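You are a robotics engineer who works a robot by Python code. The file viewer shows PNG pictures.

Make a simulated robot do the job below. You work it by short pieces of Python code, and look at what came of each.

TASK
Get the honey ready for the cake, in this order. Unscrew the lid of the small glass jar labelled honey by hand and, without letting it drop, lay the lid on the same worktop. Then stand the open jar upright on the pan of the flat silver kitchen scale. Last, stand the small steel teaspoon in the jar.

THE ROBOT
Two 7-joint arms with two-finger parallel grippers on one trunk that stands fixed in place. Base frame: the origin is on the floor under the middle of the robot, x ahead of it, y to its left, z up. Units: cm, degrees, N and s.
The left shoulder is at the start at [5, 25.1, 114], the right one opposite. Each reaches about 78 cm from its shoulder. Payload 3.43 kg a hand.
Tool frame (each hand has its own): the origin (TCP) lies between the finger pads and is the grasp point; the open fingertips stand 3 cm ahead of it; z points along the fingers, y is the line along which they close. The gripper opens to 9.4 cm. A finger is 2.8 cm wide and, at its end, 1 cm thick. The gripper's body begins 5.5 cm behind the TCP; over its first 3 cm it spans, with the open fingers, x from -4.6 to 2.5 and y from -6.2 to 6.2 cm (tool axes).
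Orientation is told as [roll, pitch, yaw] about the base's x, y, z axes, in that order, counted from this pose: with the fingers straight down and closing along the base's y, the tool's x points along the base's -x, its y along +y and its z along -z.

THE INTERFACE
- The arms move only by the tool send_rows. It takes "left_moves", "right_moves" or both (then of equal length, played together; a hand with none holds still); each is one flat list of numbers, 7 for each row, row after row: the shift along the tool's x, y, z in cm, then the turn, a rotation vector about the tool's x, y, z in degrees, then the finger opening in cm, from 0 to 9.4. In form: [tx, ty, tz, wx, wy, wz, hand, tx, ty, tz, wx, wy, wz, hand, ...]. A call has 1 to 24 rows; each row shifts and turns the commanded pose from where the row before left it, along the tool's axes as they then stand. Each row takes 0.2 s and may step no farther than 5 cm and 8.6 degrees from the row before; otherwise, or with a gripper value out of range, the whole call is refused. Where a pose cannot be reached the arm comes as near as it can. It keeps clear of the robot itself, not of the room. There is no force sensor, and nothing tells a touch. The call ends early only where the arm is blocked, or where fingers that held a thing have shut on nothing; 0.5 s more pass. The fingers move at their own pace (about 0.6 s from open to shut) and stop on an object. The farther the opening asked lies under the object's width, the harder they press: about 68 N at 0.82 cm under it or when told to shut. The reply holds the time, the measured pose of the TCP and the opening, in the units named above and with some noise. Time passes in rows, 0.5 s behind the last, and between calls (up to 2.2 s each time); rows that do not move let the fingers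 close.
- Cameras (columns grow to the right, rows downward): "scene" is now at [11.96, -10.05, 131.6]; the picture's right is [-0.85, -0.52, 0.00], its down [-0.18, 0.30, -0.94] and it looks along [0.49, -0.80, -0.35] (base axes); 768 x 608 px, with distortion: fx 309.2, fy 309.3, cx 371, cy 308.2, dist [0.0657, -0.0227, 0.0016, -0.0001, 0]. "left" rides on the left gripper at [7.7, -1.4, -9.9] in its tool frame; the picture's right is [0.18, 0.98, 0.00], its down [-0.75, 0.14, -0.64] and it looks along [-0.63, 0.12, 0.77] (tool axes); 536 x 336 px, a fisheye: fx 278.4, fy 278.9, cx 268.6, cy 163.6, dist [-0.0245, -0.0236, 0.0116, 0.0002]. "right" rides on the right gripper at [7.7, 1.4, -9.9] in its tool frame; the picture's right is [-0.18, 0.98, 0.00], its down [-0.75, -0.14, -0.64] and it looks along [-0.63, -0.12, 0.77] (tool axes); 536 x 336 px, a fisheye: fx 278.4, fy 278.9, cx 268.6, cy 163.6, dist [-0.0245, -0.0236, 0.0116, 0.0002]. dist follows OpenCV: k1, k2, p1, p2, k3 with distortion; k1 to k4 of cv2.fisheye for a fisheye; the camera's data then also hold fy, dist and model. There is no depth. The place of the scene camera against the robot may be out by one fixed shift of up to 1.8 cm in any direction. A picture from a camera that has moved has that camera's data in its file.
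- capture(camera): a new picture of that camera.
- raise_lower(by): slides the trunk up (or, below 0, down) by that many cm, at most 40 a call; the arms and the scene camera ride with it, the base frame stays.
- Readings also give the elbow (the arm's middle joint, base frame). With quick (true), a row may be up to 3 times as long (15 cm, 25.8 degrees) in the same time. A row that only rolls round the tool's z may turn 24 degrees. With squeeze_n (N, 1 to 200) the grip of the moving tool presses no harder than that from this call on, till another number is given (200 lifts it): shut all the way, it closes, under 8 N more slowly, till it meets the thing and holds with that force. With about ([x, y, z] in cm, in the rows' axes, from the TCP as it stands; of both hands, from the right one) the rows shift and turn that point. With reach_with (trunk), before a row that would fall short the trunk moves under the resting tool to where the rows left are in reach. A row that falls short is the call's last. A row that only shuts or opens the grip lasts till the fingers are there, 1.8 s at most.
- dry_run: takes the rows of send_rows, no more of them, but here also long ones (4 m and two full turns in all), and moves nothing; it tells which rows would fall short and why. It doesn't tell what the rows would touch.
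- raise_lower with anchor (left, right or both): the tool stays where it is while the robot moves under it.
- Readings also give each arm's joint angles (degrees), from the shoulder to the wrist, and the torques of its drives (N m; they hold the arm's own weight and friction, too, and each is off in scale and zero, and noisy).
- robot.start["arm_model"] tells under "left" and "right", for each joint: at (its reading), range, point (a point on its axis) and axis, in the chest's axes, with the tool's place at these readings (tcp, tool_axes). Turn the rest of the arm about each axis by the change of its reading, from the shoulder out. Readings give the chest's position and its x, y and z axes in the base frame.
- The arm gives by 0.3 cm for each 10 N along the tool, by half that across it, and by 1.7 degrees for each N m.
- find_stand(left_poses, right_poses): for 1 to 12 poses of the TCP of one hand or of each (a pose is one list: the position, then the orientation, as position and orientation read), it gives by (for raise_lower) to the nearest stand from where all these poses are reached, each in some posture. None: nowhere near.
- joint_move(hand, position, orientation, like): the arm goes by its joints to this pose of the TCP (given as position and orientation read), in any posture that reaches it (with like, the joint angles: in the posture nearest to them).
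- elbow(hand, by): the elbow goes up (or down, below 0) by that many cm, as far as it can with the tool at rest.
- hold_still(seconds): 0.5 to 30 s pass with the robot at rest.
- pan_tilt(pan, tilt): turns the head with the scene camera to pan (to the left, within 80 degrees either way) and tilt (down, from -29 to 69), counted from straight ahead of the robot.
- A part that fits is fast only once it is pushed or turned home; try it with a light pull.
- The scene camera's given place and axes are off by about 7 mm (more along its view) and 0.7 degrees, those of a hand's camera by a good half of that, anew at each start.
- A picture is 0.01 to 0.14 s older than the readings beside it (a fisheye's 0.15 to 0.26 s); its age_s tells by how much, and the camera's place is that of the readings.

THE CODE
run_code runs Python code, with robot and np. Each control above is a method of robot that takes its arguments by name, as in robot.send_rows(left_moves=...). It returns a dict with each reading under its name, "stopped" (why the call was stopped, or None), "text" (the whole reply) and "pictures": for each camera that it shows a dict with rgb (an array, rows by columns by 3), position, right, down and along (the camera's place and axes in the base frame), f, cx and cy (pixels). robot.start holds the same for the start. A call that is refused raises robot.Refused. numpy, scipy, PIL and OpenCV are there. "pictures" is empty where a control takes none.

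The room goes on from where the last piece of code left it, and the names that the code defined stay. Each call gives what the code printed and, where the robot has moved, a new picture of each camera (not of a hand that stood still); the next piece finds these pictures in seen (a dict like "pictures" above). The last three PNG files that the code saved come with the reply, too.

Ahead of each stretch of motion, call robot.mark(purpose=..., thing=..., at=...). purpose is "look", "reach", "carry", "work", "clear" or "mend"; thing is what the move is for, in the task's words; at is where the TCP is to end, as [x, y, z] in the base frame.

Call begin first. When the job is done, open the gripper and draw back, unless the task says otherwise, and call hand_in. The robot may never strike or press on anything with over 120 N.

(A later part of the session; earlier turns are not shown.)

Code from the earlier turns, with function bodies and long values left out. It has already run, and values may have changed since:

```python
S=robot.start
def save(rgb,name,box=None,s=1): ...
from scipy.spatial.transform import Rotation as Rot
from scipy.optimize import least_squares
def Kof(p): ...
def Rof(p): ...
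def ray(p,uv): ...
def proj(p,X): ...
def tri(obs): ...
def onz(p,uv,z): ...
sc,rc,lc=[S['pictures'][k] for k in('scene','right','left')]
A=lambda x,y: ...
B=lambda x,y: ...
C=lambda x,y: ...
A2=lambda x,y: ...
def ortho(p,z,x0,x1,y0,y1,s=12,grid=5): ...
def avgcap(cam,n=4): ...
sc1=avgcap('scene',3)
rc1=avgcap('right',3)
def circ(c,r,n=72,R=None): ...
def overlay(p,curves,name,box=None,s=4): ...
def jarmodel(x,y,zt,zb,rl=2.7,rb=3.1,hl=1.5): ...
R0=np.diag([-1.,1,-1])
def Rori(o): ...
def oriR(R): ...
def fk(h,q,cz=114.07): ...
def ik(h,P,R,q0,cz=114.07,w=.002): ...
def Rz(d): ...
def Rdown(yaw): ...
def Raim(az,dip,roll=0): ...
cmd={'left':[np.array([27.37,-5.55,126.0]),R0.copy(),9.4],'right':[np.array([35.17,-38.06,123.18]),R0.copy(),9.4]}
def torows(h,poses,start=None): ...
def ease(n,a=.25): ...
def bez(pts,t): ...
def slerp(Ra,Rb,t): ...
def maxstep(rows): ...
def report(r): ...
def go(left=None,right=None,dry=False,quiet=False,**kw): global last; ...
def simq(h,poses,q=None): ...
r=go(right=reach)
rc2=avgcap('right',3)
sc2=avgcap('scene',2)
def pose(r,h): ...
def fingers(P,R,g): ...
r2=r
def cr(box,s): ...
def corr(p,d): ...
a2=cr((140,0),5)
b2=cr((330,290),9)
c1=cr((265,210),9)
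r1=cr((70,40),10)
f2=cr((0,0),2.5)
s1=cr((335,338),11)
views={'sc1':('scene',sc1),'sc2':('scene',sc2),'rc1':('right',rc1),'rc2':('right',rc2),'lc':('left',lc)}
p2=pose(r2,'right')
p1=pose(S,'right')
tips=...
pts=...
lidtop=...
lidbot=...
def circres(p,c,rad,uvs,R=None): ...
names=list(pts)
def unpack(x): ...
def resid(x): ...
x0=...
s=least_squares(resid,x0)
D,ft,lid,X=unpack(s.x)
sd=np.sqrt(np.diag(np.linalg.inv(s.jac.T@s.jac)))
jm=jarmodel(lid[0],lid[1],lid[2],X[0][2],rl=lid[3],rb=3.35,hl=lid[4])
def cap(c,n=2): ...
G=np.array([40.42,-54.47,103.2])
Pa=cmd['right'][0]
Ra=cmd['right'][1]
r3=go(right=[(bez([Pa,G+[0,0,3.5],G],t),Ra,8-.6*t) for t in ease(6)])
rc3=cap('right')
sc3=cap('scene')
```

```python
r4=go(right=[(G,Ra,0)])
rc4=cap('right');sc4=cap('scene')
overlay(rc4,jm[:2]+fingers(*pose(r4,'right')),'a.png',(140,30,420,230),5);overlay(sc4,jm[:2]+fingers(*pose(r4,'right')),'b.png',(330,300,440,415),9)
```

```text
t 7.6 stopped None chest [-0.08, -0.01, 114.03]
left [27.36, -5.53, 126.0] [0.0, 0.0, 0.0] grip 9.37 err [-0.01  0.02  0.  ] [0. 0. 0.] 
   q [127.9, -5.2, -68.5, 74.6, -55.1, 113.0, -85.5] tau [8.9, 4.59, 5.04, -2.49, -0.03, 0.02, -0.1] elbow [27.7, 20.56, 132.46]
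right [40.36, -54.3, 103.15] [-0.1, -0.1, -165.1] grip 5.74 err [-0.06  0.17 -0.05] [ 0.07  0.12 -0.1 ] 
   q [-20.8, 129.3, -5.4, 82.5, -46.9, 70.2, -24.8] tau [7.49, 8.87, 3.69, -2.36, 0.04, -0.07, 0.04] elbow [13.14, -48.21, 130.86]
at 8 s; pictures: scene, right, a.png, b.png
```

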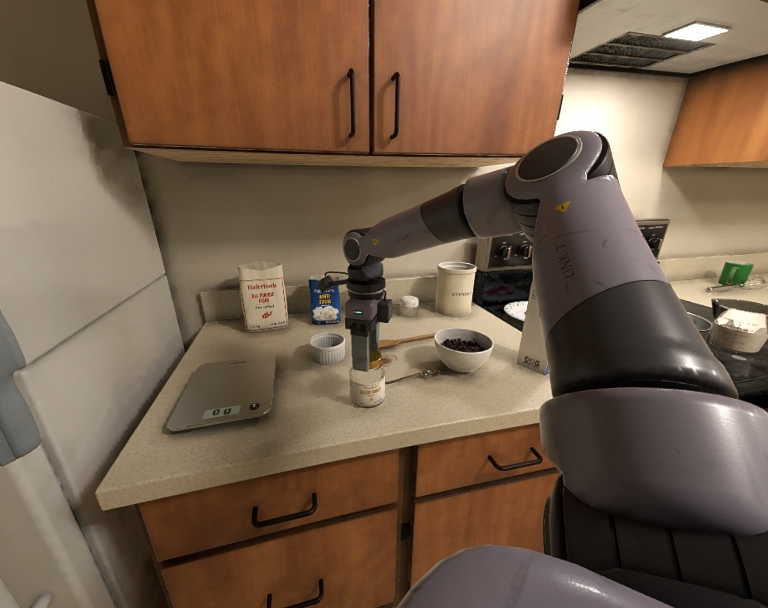

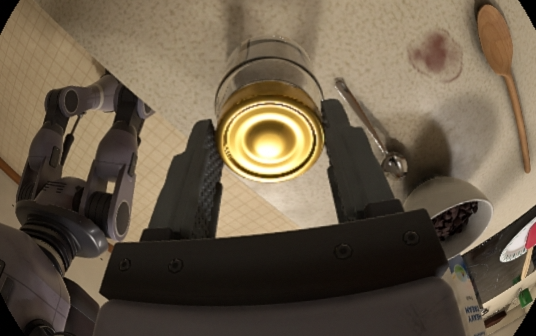

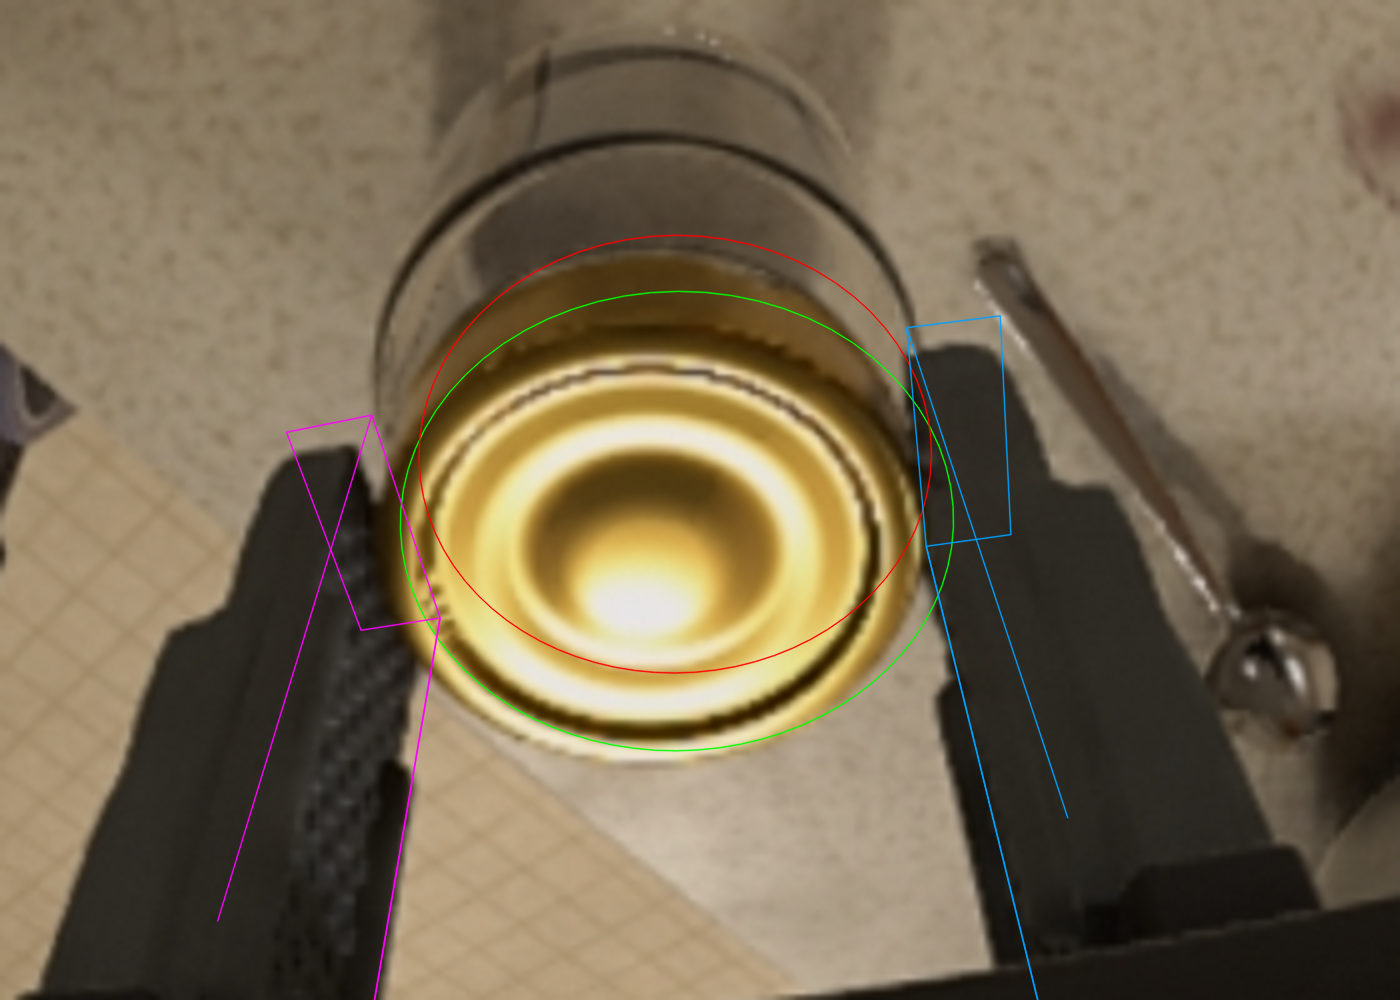

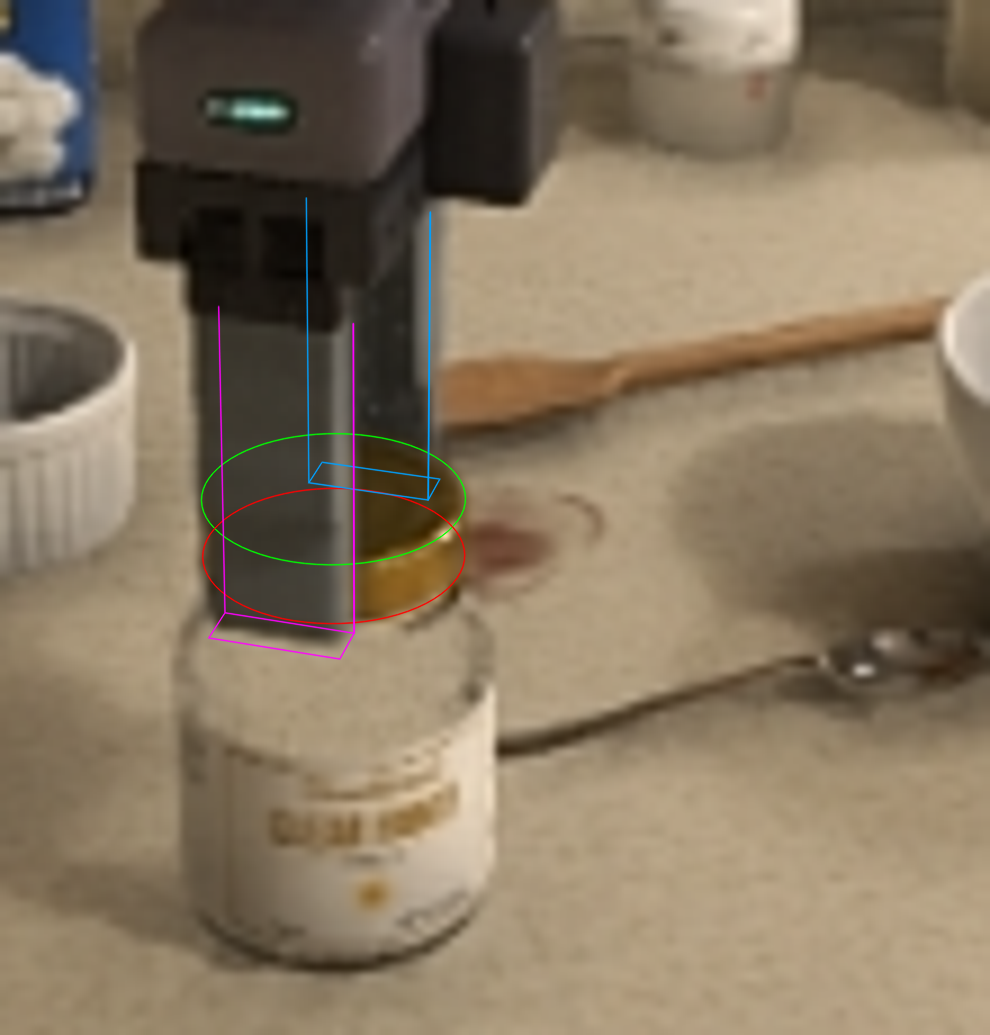

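```python
H=np.array([44,-31,111.2]);YH=-308
RL=Raim(-82,0);PL=np.array([44,-31,102.4])-RL[:,2]*1.0
ts=ease(20,.15)
carry=[(bez([G,G+[0,0,8],[41.5,-46,111.2],H],t),Rdown(-165+(YH+165)*t),0) for t in ts]
L0=cmd['left'][0]
lp=[(bez([L0,PL-RL[:,2]*18+[-1,0,4],PL-RL[:,2]*8],t),slerp(R0,RL,t),9.4) for t in ts]
print(simq('right',carry)[[0,5,10,15,-1]]);print(simq('left',lp+[(PL,RL,9.4)])[[0,5,10,15,-2,-1]])
_=go(left=lp+[(PL,RL,9.4)],right=carry+carry[-1:],dry=True)
print(maxstep(torows('left',lp)))
```

```text
[[-20.7  129.8   -5.66  82.11 -46.26  70.34 -22.75   0.    13.53 -48.1  131.  ]
 [-18.34 139.32 -10.22  81.77 -35.61  71.82  10.74   0.    13.89 -44.78 134.61]
 [-17.01 146.5   -7.78  86.95 -30.66  71.43  55.86   0.    14.1  -41.77 137.04]
 [-19.11 146.5    8.6   93.3  -36.17  73.11 113.83   0.    15.04 -41.29 136.99]
 [-25.46 146.5   23.69  94.67 -40.58  75.28 151.06   0.    17.51 -40.87 136.05]]
[[126.46  -4.63 -68.93  75.32 -55.22 111.3  -84.38   0.    28.31  20.85 132.15]
 [107.02   2.99 -73.38  81.75 -58.86  86.64 -72.73   0.    33.35  24.75 123.31]
 [ 87.69   7.98 -75.36  84.85 -63.27  58.58 -63.73   0.    34.74  27.33 113.34]
 [ 70.41   6.72 -76.65  84.91 -67.74  27.84 -54.69   0.    33.22  26.67 104.48]
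 [ 63.35   2.31 -79.83  82.67 -69.62   6.99 -47.8    0.    31.81  24.35 100.97]
 [ 59.2  -16.01 -70.87  60.61 -67.02  14.7  -61.76   0.    29.46  15.09 100.21]]
{'left_moves': (21, np.float64(8.0), np.float64(6.97)), 'right_moves': (21, np.float64(2.32), np.float64(7.99))}
every row is in reach
(20, np.float64(2.53), np.float64(6.97))
at 8 s; pictures: scene
```

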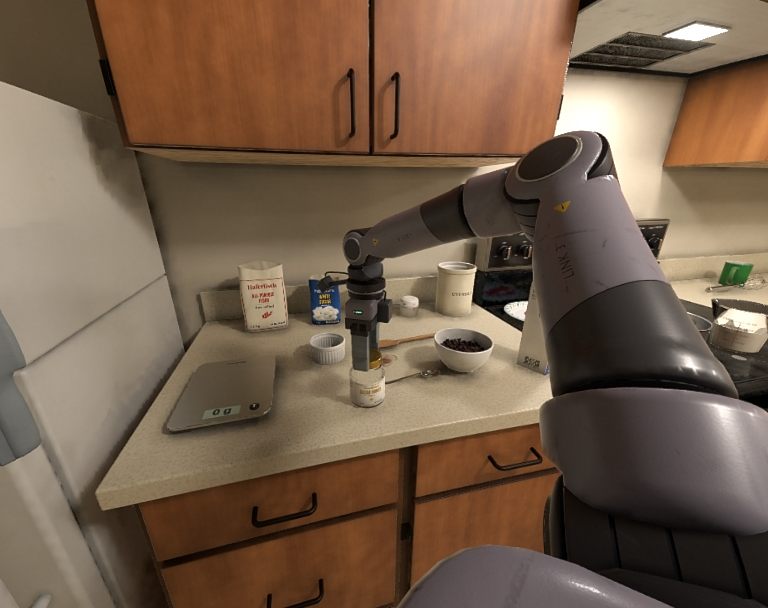

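```python
robot.mark(purpose='carry',thing='honey jar, to the left hand that holds it for unscrewing',at=list(H))
r5=go(left=lp,right=carry)
rc5=cap('right');sc5=cap('scene');lc5=cap('left')
def heldjar(P,R):
    return [circ(P+R[:,2]*d,rad,R=R) for d,rad in((1.7,2.87),(3.05,2.87),(5,3.45),(10.7,3.45),(11.15,3.0))]
hj=heldjar(*pose(r5,'right')[:2])+fingers(*pose(r5,'right'))+fingers(*pose(r5,'left'))
overlay(lc5,hj,'a.png',(100,0,436,260),4);c=proj(sc5,[44,-27,107]).astype(int);overlay(sc5,hj,'b.png',(c[0]-110,c[1]-90,c[0]+90,c[1]+90),6);print(c)
```

```text
t 12.0 stopped None chest [0.01, -0.07, 114.16]
left [42.83, -22.11, 102.26] [131.6, 89.6, -130.5] grip 9.37 err [ 0.08 -0.02 -0.14] [-0.3   0.26 -0.1 ] 
   q [64.6, 2.5, -81.7, 82.4, -57.9, 5.5, -57.9] tau [11.96, -2.66, 7.44, 2.96, 0.12, -0.51, -0.15] elbow [31.91, 24.66, 101.63]
right [43.93, -30.94, 111.15] [0.0, 0.2, 52.2] grip 5.74 err [-0.07  0.06 -0.05] [-0.16  0.12  0.2 ] 
   q [-29.2, 141.0, 31.9, 94.8, -47.5, 79.9, 155.8] tau [10.11, 3.97, 4.7, -3.83, -0.01, 0.0, -0.07] elbow [18.38, -42.97, 133.94]
[218 405]
at 12 s; pictures: scene, right, left, a.png, b.png
```

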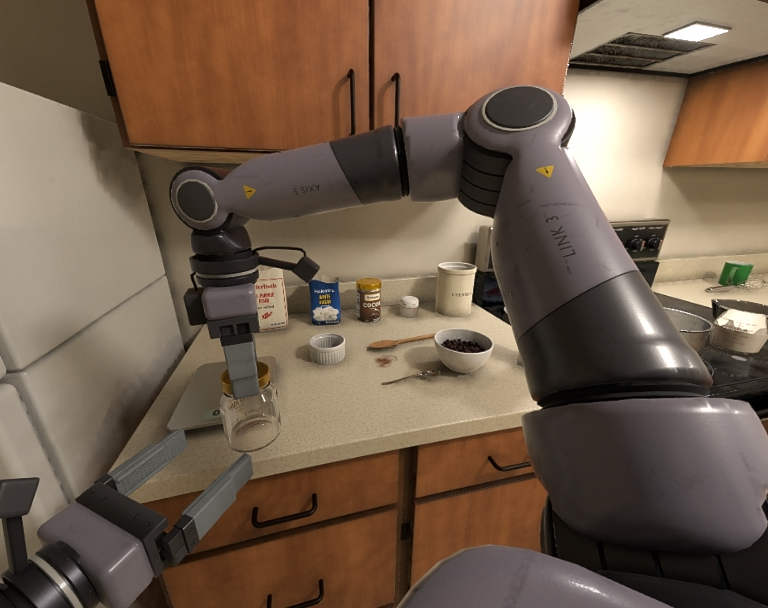

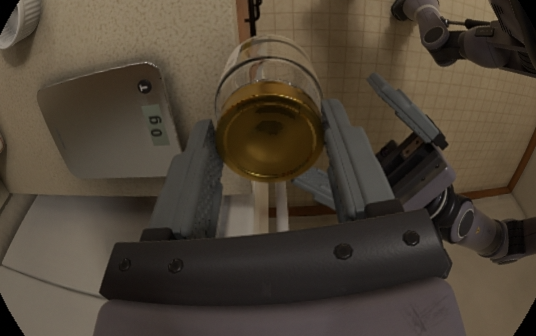

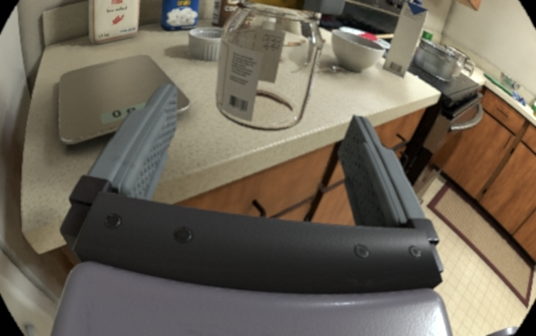

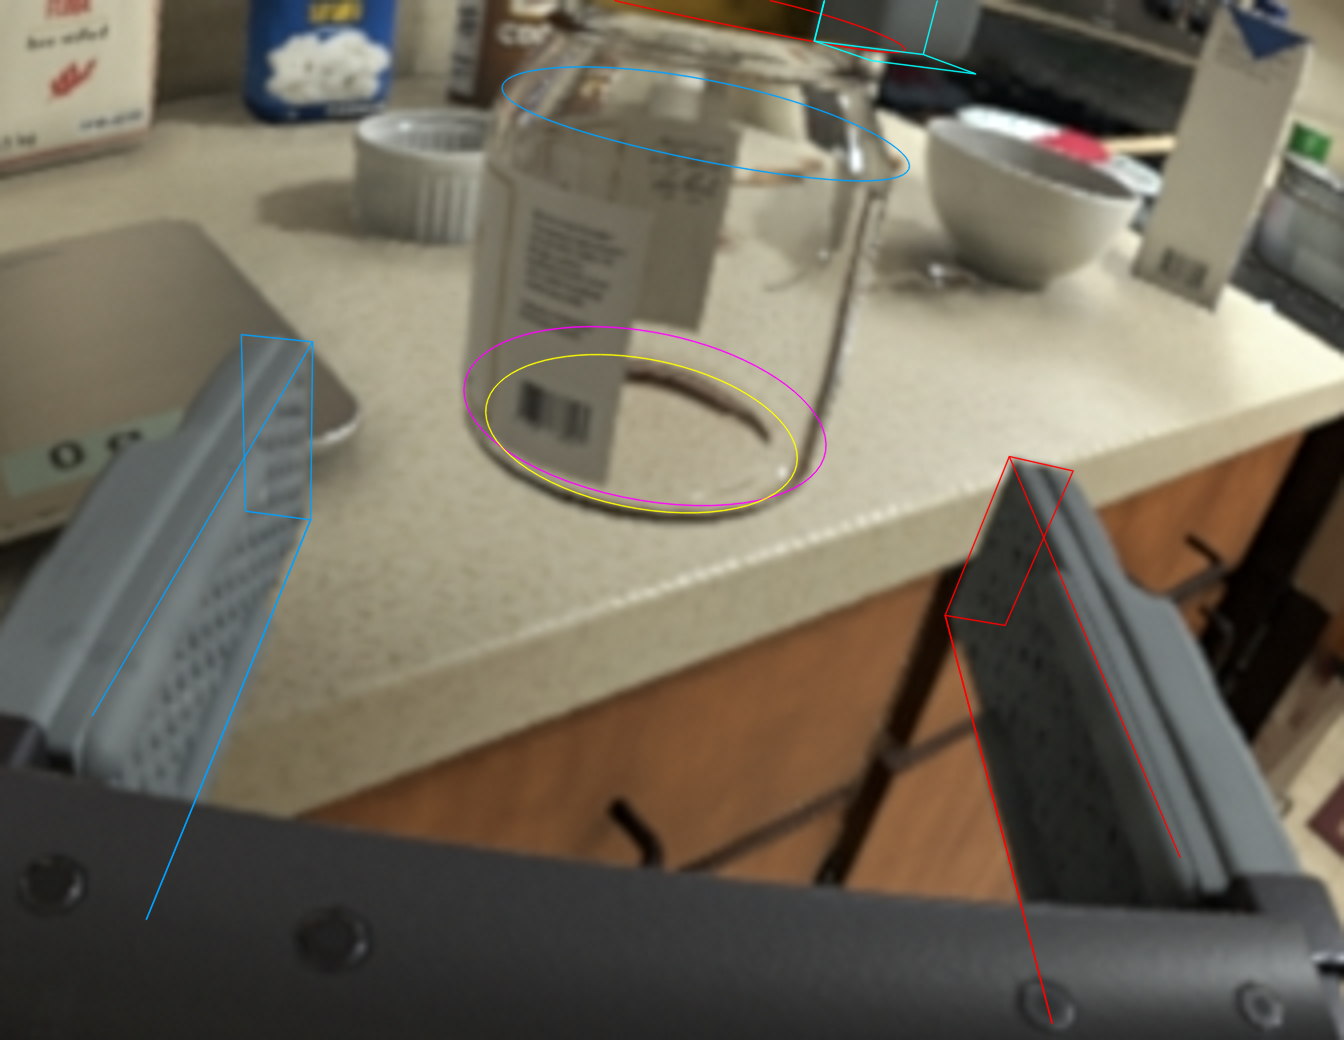

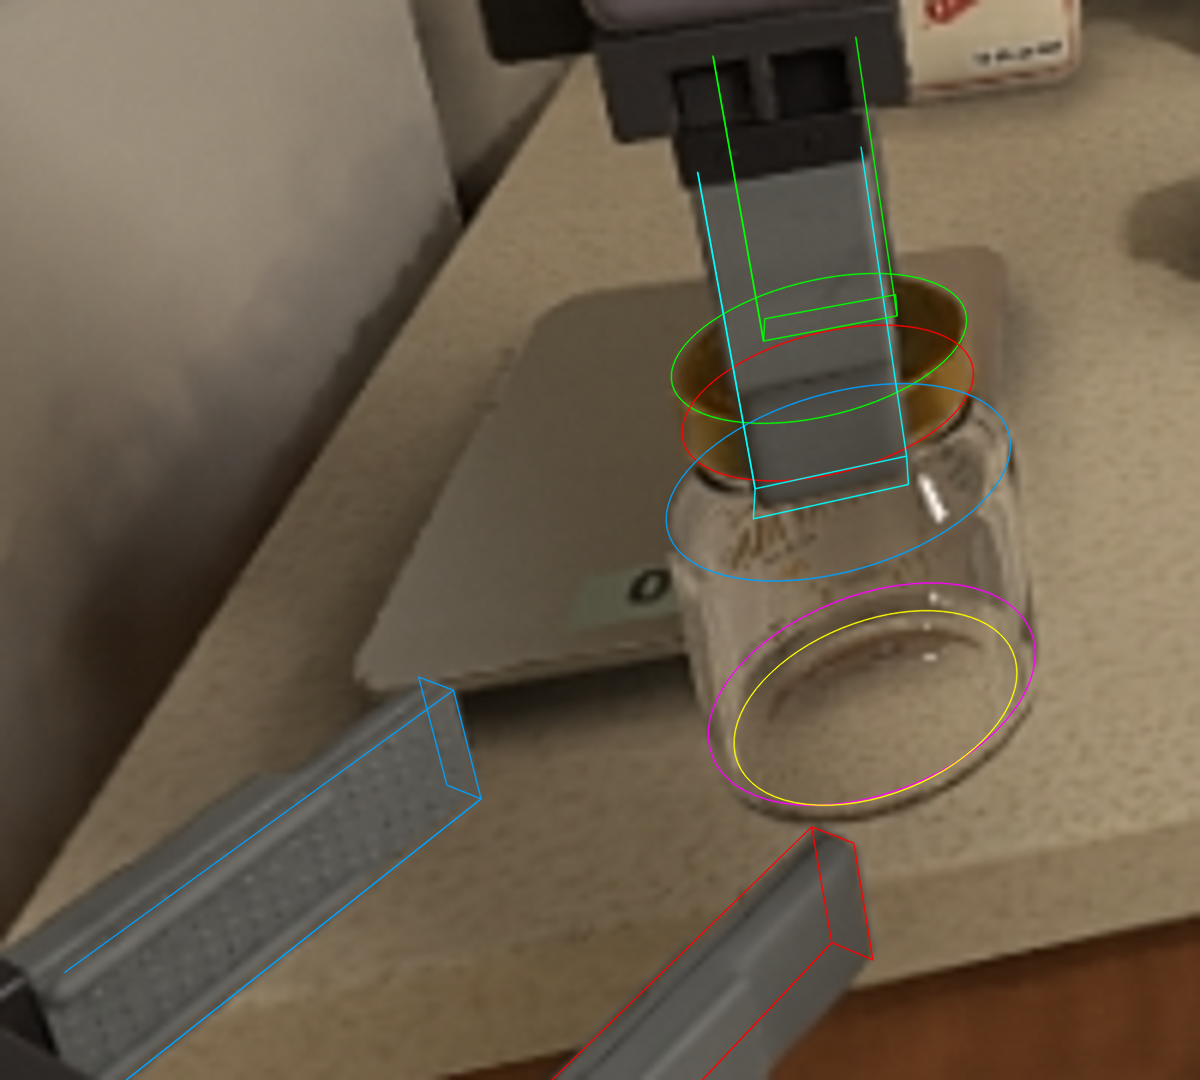

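```python
PL=np.array([44.0,-30.95,102.3])-RL[:,2]*1.0
robot.mark(purpose='reach',thing='honey jar (its body, to hold it)',at=list(PL))
La=cmd['left'][0]
r6=go(left=[(La+(PL-La)*t,RL,9.4) for t in ease(5)])
rc6=cap('right');sc6=cap('scene');lc6=cap('left')
def heldjar(P,R):
    return [circ(P+R[:,2]*d,rad,R=R) for d,rad in((1.7,2.87),(3.05,2.87),(5.5,3.45),(10.9,3.45),(11.45,3.0))]
hj=heldjar(*pose(r6,'right')[:2])+fingers(*pose(r6,'right'))+fingers(*pose(r6,'left'))
overlay(lc6,hj,'a.png',(100,0,436,260),4);overlay(sc6,hj,'b.png',(108,315,308,515),6)
```

```text
t 13.4 stopped None chest [0.0, -0.08, 114.16]
left [43.83, -30.02, 102.23] [133.1, 89.8, -129.0] grip 9.37 err [-0.03 -0.06 -0.07] [-0.16  0.13 -0.1 ] 
   q [60.6, -15.7, -73.3, 60.2, -59.3, 13.4, -66.9] tau [12.09, -3.89, 5.33, 3.88, 0.18, -0.49, -0.06] elbow [30.01, 15.4, 101.01]
right [43.93, -30.99, 111.17] [0.0, 0.2, 52.2] grip 5.74 err [-0.07  0.01 -0.03] [-0.16  0.12  0.2 ] 
   q [-29.1, 140.9, 31.9, 94.8, -47.5, 79.9, 155.7] tau [9.96, 4.07, 4.88, -3.84, 0.0, 0.08, -0.02] elbow [18.06, -42.9, 134.1]
at 13 s; pictures: scene, left, a.png, b.png
```

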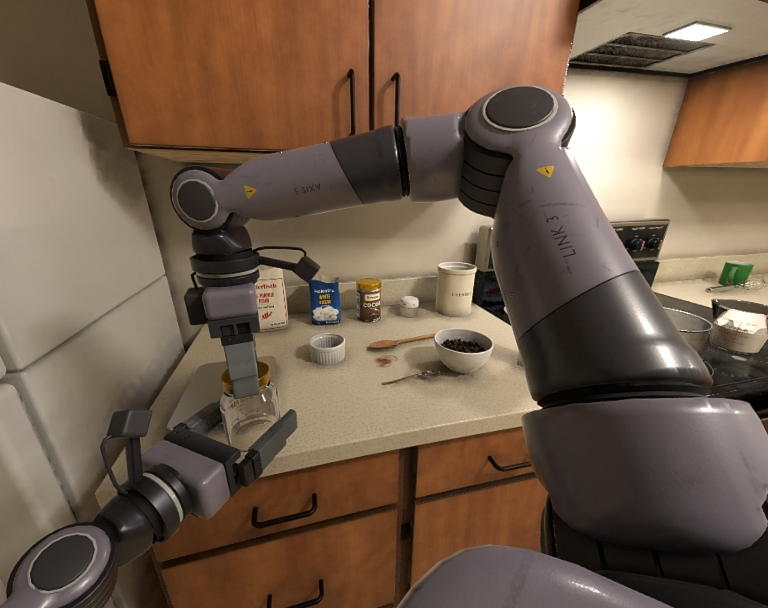

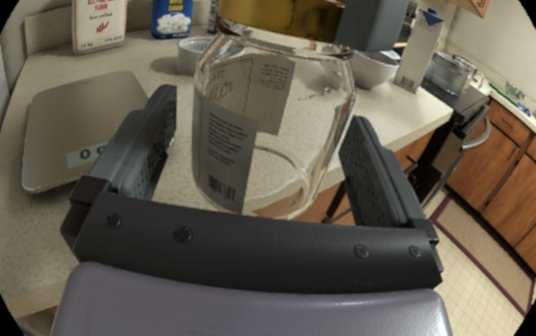

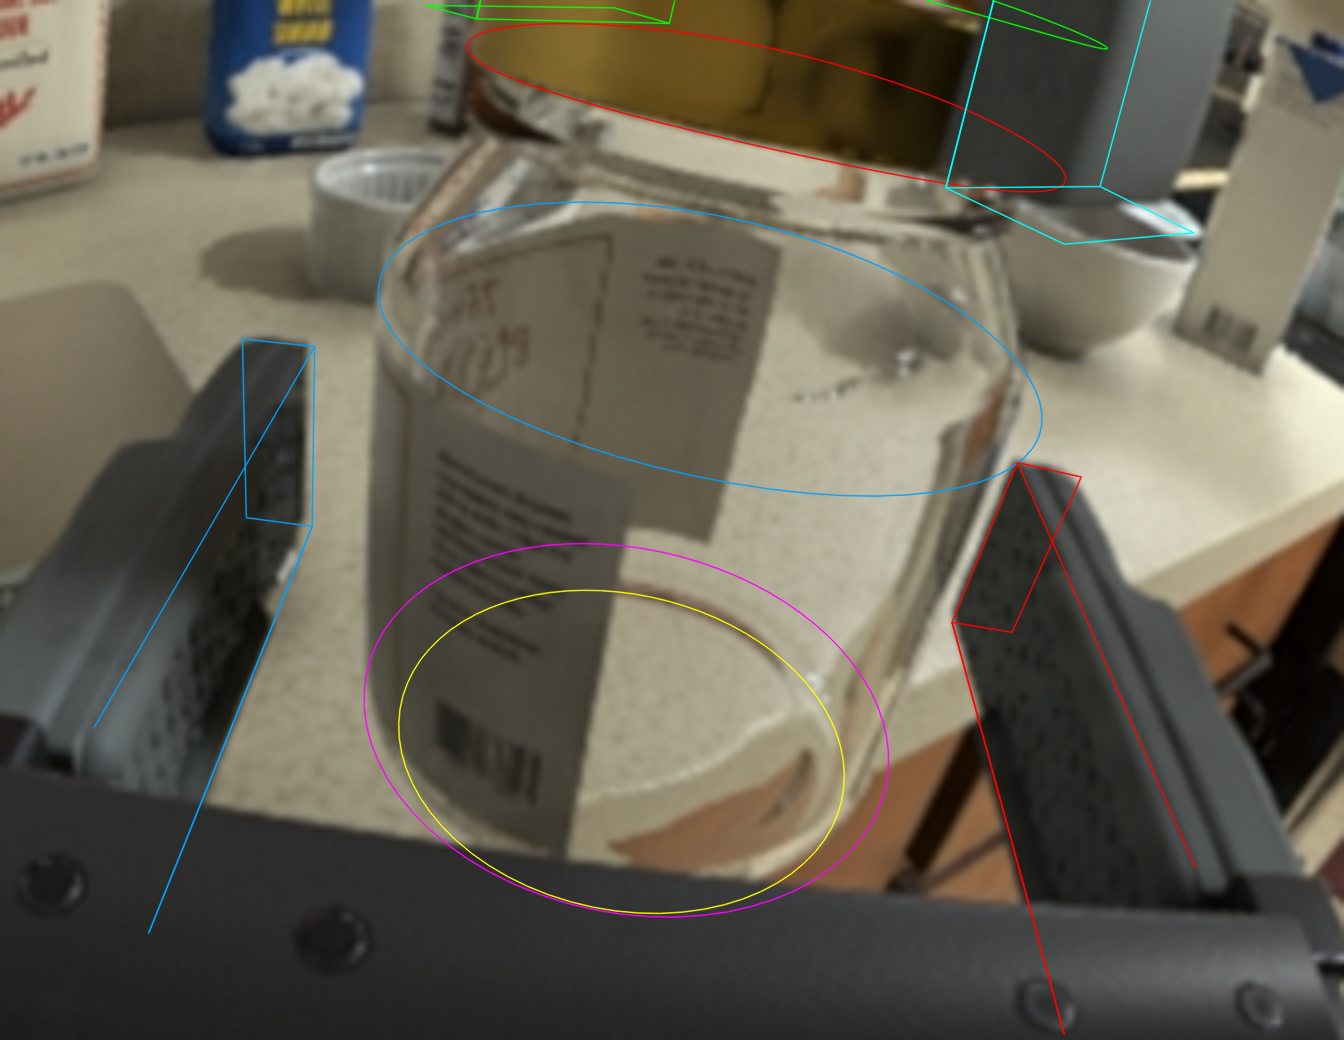

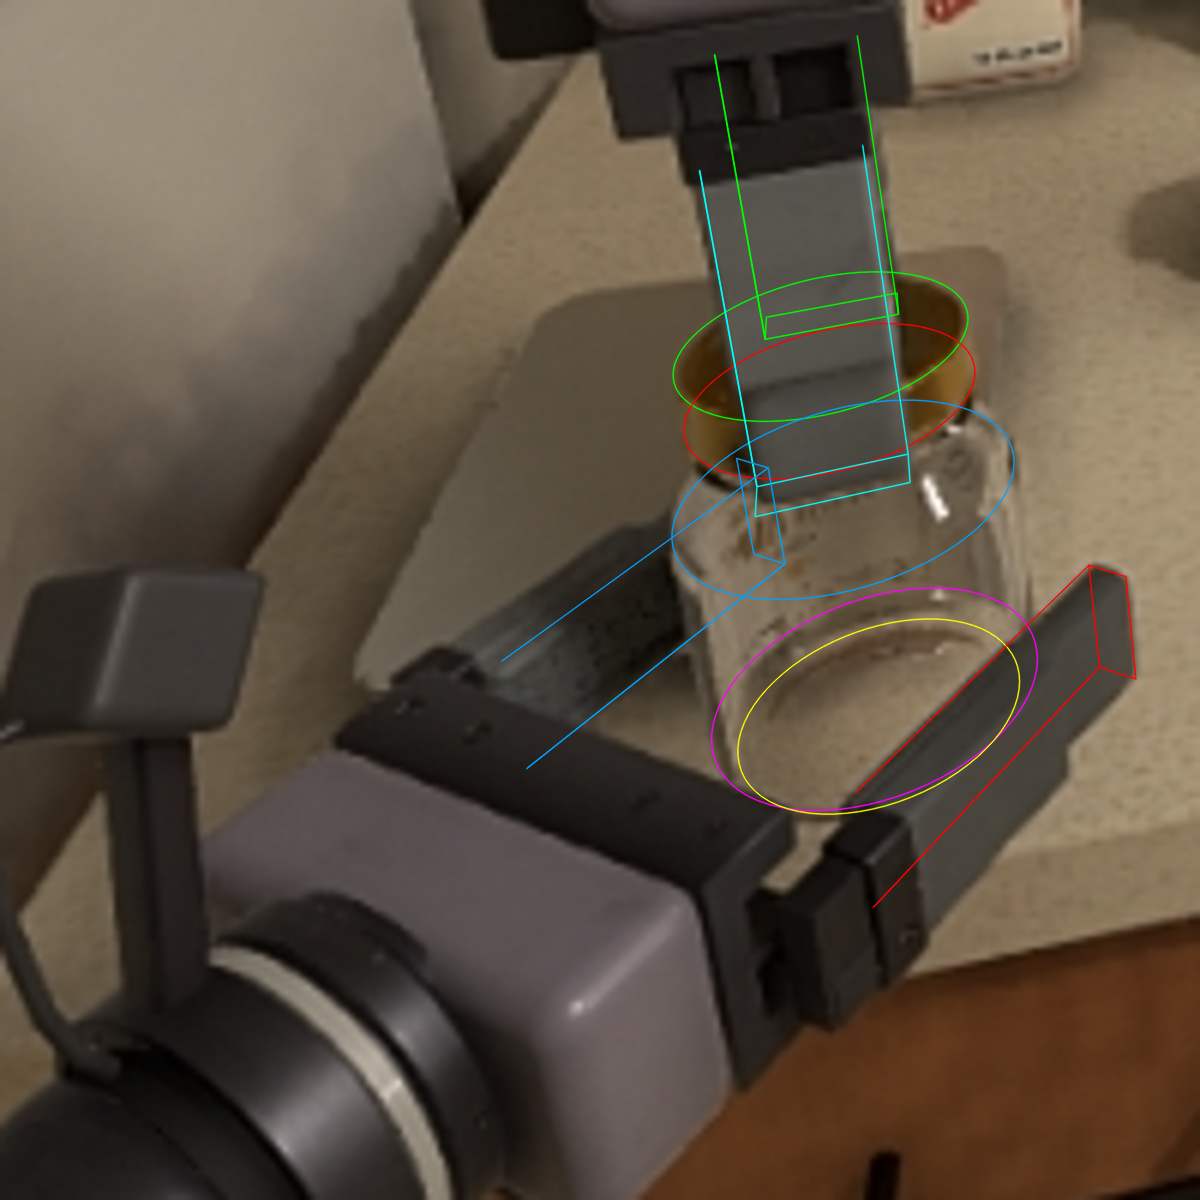

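```python
r7=go(left=[(PL,RL,0)])
lc7=cap('left',1)
def unscrew(a): return (H+[0,0,.35*a/360],Rdown(YH+a),0)
rr=go(right=[unscrew(a) for a in np.linspace(20,320,16)],dry=True)
if 6<r7['left_grip_width']<7.3:
    robot.mark(purpose='work',thing='lid of the honey jar (unscrew)',at=list(H+[0,0,.3]))
    r8=go(right=[unscrew(a) for a in np.cumsum([4,8,12,16,18,18,14])])
    lc8=cap('left',1)
    save(np.vstack([lc7['rgb'][:130,130:420],lc8['rgb'][:130,130:420]]),'a.png',None,4.5)
```

```text
t 14.8 stopped None chest [0.0, -0.07, 114.16]
left [43.86, -29.99, 102.33] [130.4, 89.8, -131.8] grip 7.12 err [-0.   -0.03  0.03] [-0.15  0.13 -0.2 ] 
   q [60.5, -15.6, -73.3, 60.3, -59.3, 13.4, -66.9] tau [11.43, -5.01, 5.78, 3.36, 0.21, -0.58, -0.11] elbow [29.69, 15.52, 100.62]
right [43.95, -30.98, 111.16] [-0.1, 0.1, 52.2] grip 5.74 err [-0.05  0.02 -0.04] [-0.14 -0.02  0.2 ] 
   q [-29.1, 140.9, 31.9, 94.8, -47.6, 79.8, 155.8] tau [10.04, 4.52, 4.95, -3.65, 0.12, 0.26, 0.03] elbow [18.09, -43.1, 134.0]
{'right_moves': (16, np.float64(0.02), np.float64(20.0))}
every row is in reach
t 16.7 stopped None chest [-0.09, -0.08, 113.92]
left [43.82, -29.95, 102.34] [-147.8, 89.8, -50.0] grip 7.12 err [-0.04  0.01  0.04] [-0.15 -0.13 -0.2 ] 
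   q [60.8, -15.4, -73.5, 60.7, -59.4, 13.1, -66.7] tau [12.35, -4.41, 6.47, 2.89, 0.37, -0.91, 0.12] elbow [29.68, 15.43, 100.41]
right [43.97, -30.96, 111.31] [-0.1, -0.2, 141.9] grip 5.74 err [-0.03  0.04  0.02] [ 0.2  0.1 -0.1] 
   q [-38.9, 132.5, 49.6, 94.4, -58.1, 89.3, 72.7] tau [9.71, 4.27, 5.73, -2.64, 0.25, 0.45, -0.09] elbow [19.16, -46.05, 129.8]
at 17 s; pictures: scene, right, left, a.png
```

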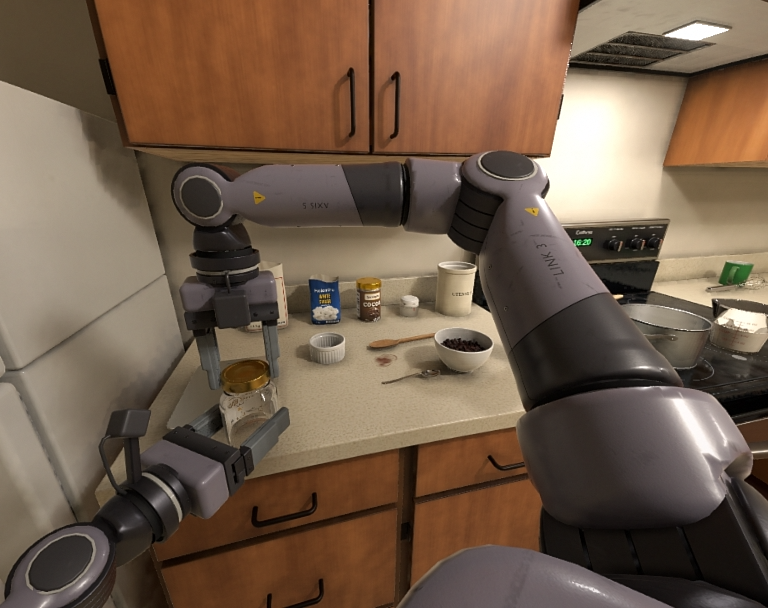

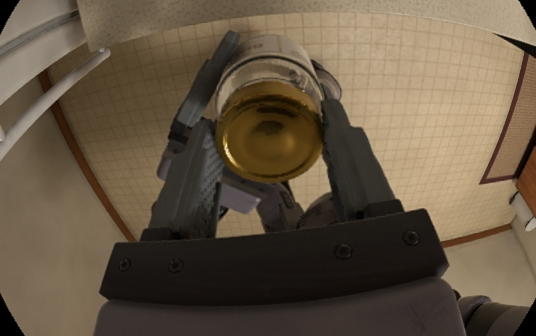

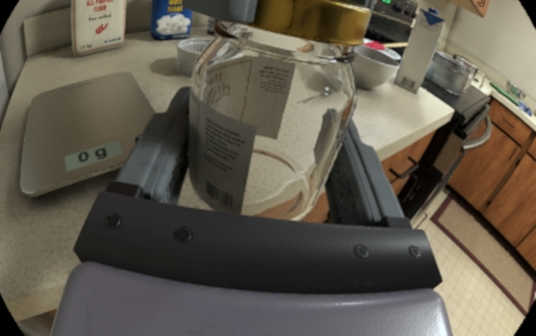

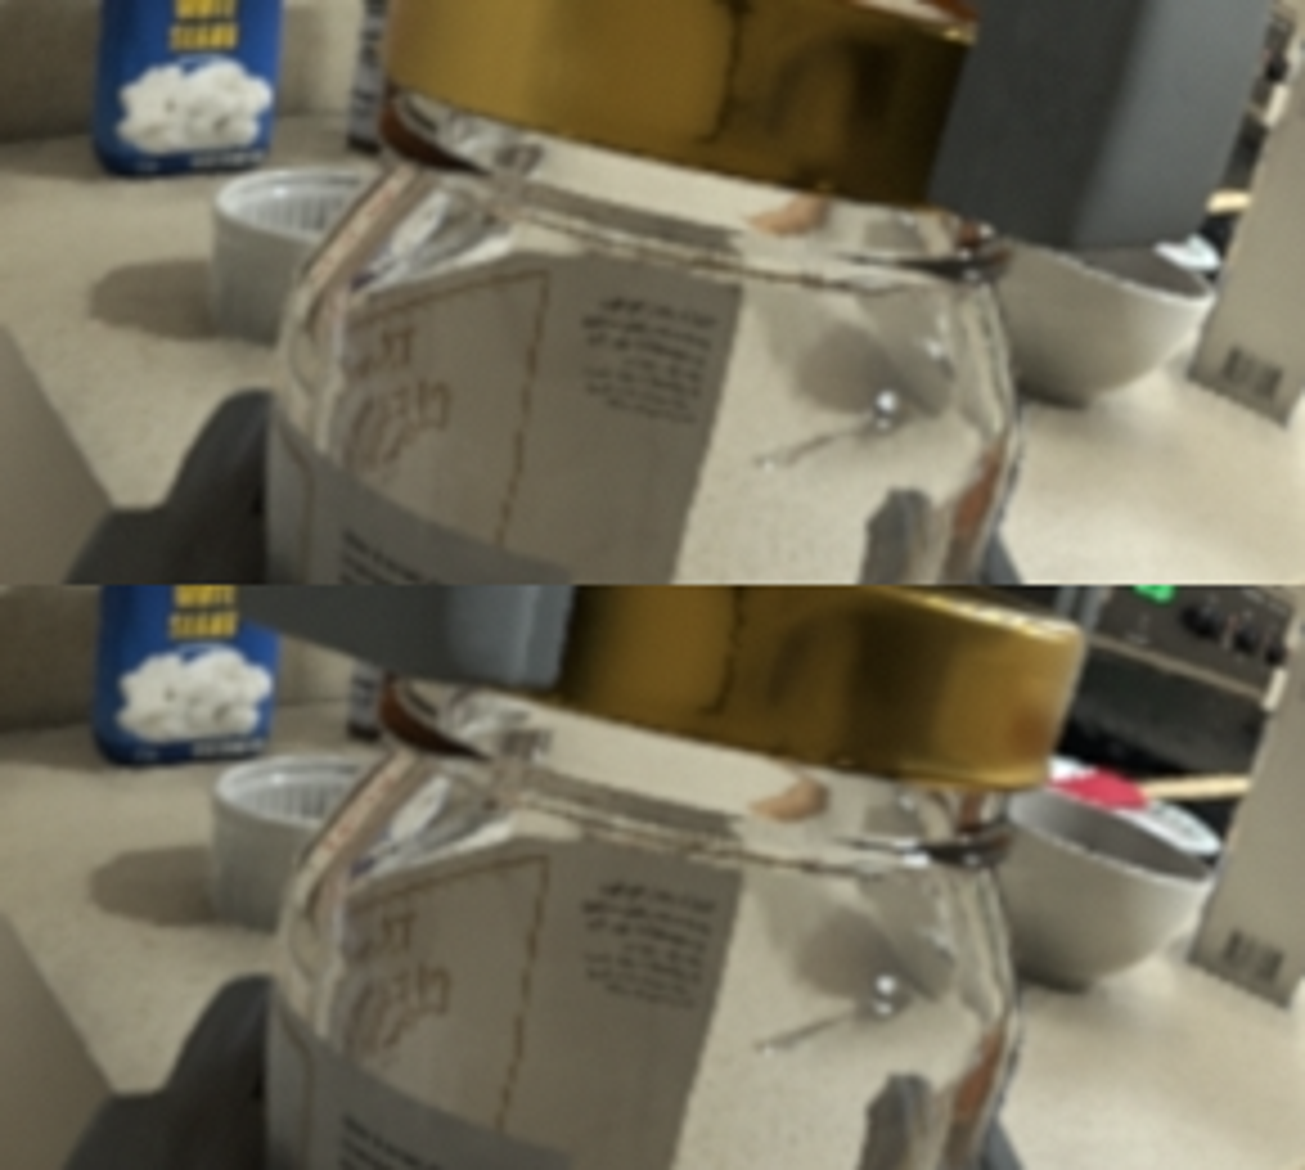

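```python
angs=90+240*ease(15,.15)
rr=go(right=[unscrew(a) for a in angs],dry=True)
if 'every row is in reach' in rr['text']:
    r9=go(right=[unscrew(a) for a in angs])
    lc9=cap('left',1)
    save(np.vstack([lc7['rgb'][:130,130:420],lc9['rgb'][:130,130:420]]),'a.png',None,4.5)
```

```text
{'right_moves': (15, np.float64(0.02), np.float64(17.94))}
every row is in reach
t 20.0 stopped None chest [0.03, -0.05, 113.97]
left [43.9, -29.94, 102.3] [113.5, 89.8, -148.6] grip 7.12 err [0.04 0.02 0.  ] [-0.1   0.17 -0.1 ] 
   q [60.8, -15.4, -73.5, 60.4, -59.3, 13.3, -66.5] tau [12.97, -5.75, 6.31, 4.5, 0.28, -0.56, -0.06] elbow [29.85, 15.62, 100.77]
right [44.08, -30.94, 111.57] [0.1, 0.0, 22.1] grip 5.74 err [0.08 0.06 0.05] [0.09 0.04 0.1 ] 
   q [-48.8, 128.4, 64.6, 94.3, -65.0, 96.5, -163.6] tau [9.37, 3.29, 5.81, -2.66, -0.1, 0.12, 0.0] elbow [20.74, -47.32, 126.49]
at 20 s; pictures: scene, right, left, a.png
```

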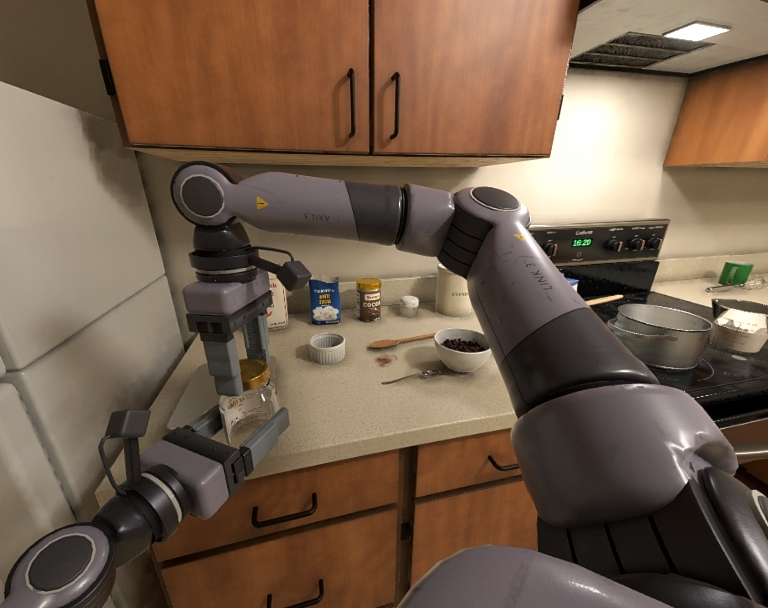

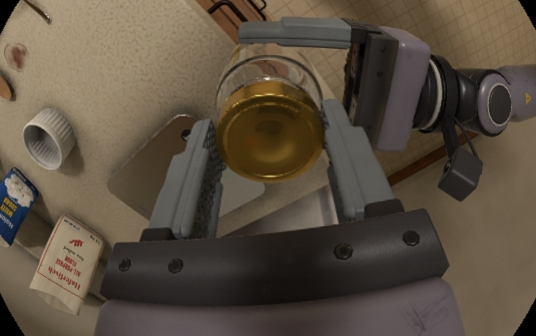

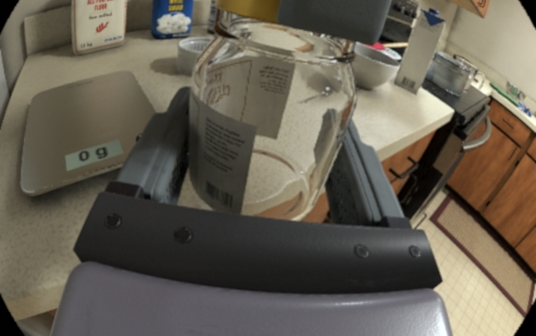

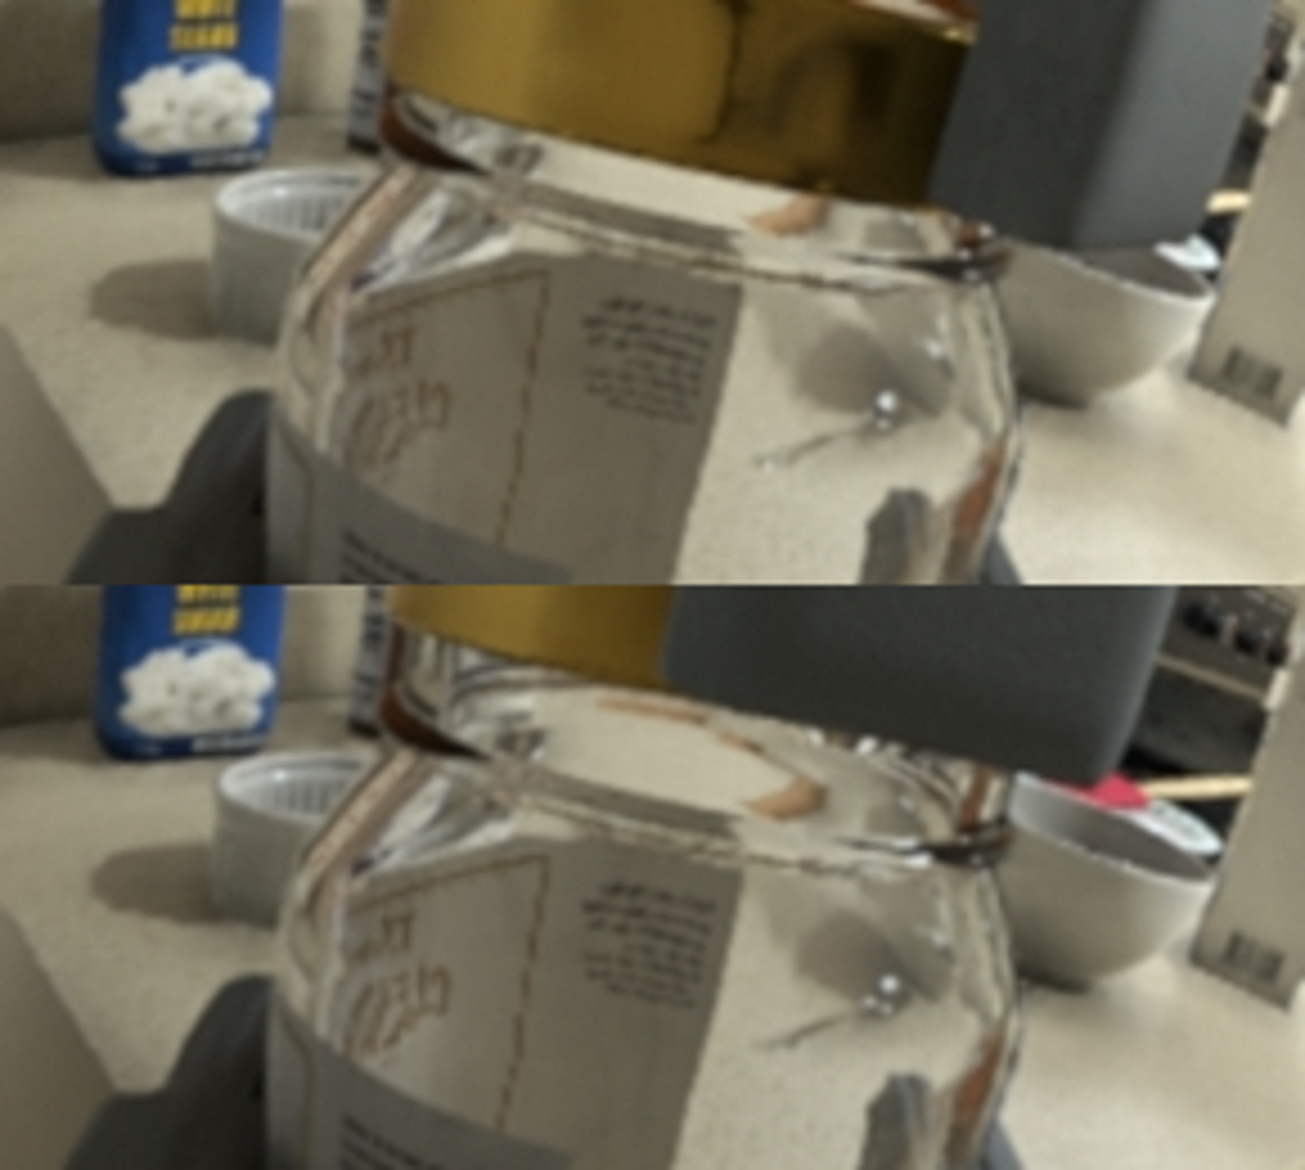

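```python
Pa,Ra,_=cmd['right']
r10=go(right=[(Pa+[0,0,d],Ra,0) for d in(.25,.5)])
lc10=cap('left',1)
save(np.vstack([lc9['rgb'][:130,130:420],lc10['rgb'][:130,130:420]]),'a.png',None,4.5)
```

```text
t 20.6 stopped None chest [0.04, -0.06, 114.0]
left [43.89, -29.97, 102.31] [117.2, 89.8, -145.0] grip 7.12 err [ 0.03 -0.01  0.01] [-0.12  0.16 -0.2 ] 
   q [60.7, -15.5, -73.4, 60.4, -59.3, 13.3, -66.7] tau [12.36, -5.97, 6.31, 4.07, 0.3, -0.53, -0.14] elbow [29.78, 15.4, 100.6]
right [43.95, -30.92, 112.03] [0.2, 0.1, 22.0] grip 5.74 err [-0.05  0.08  0.01] [ 0.15  0.17 -0.  ] 
   q [-49.7, 128.4, 66.6, 93.7, -65.4, 97.9, -163.3] tau [9.91, 4.13, 5.43, -2.13, 0.03, 0.11, -0.03] elbow [20.8, -46.98, 126.48]
at 21 s; pictures: scene, right, left, a.png
```

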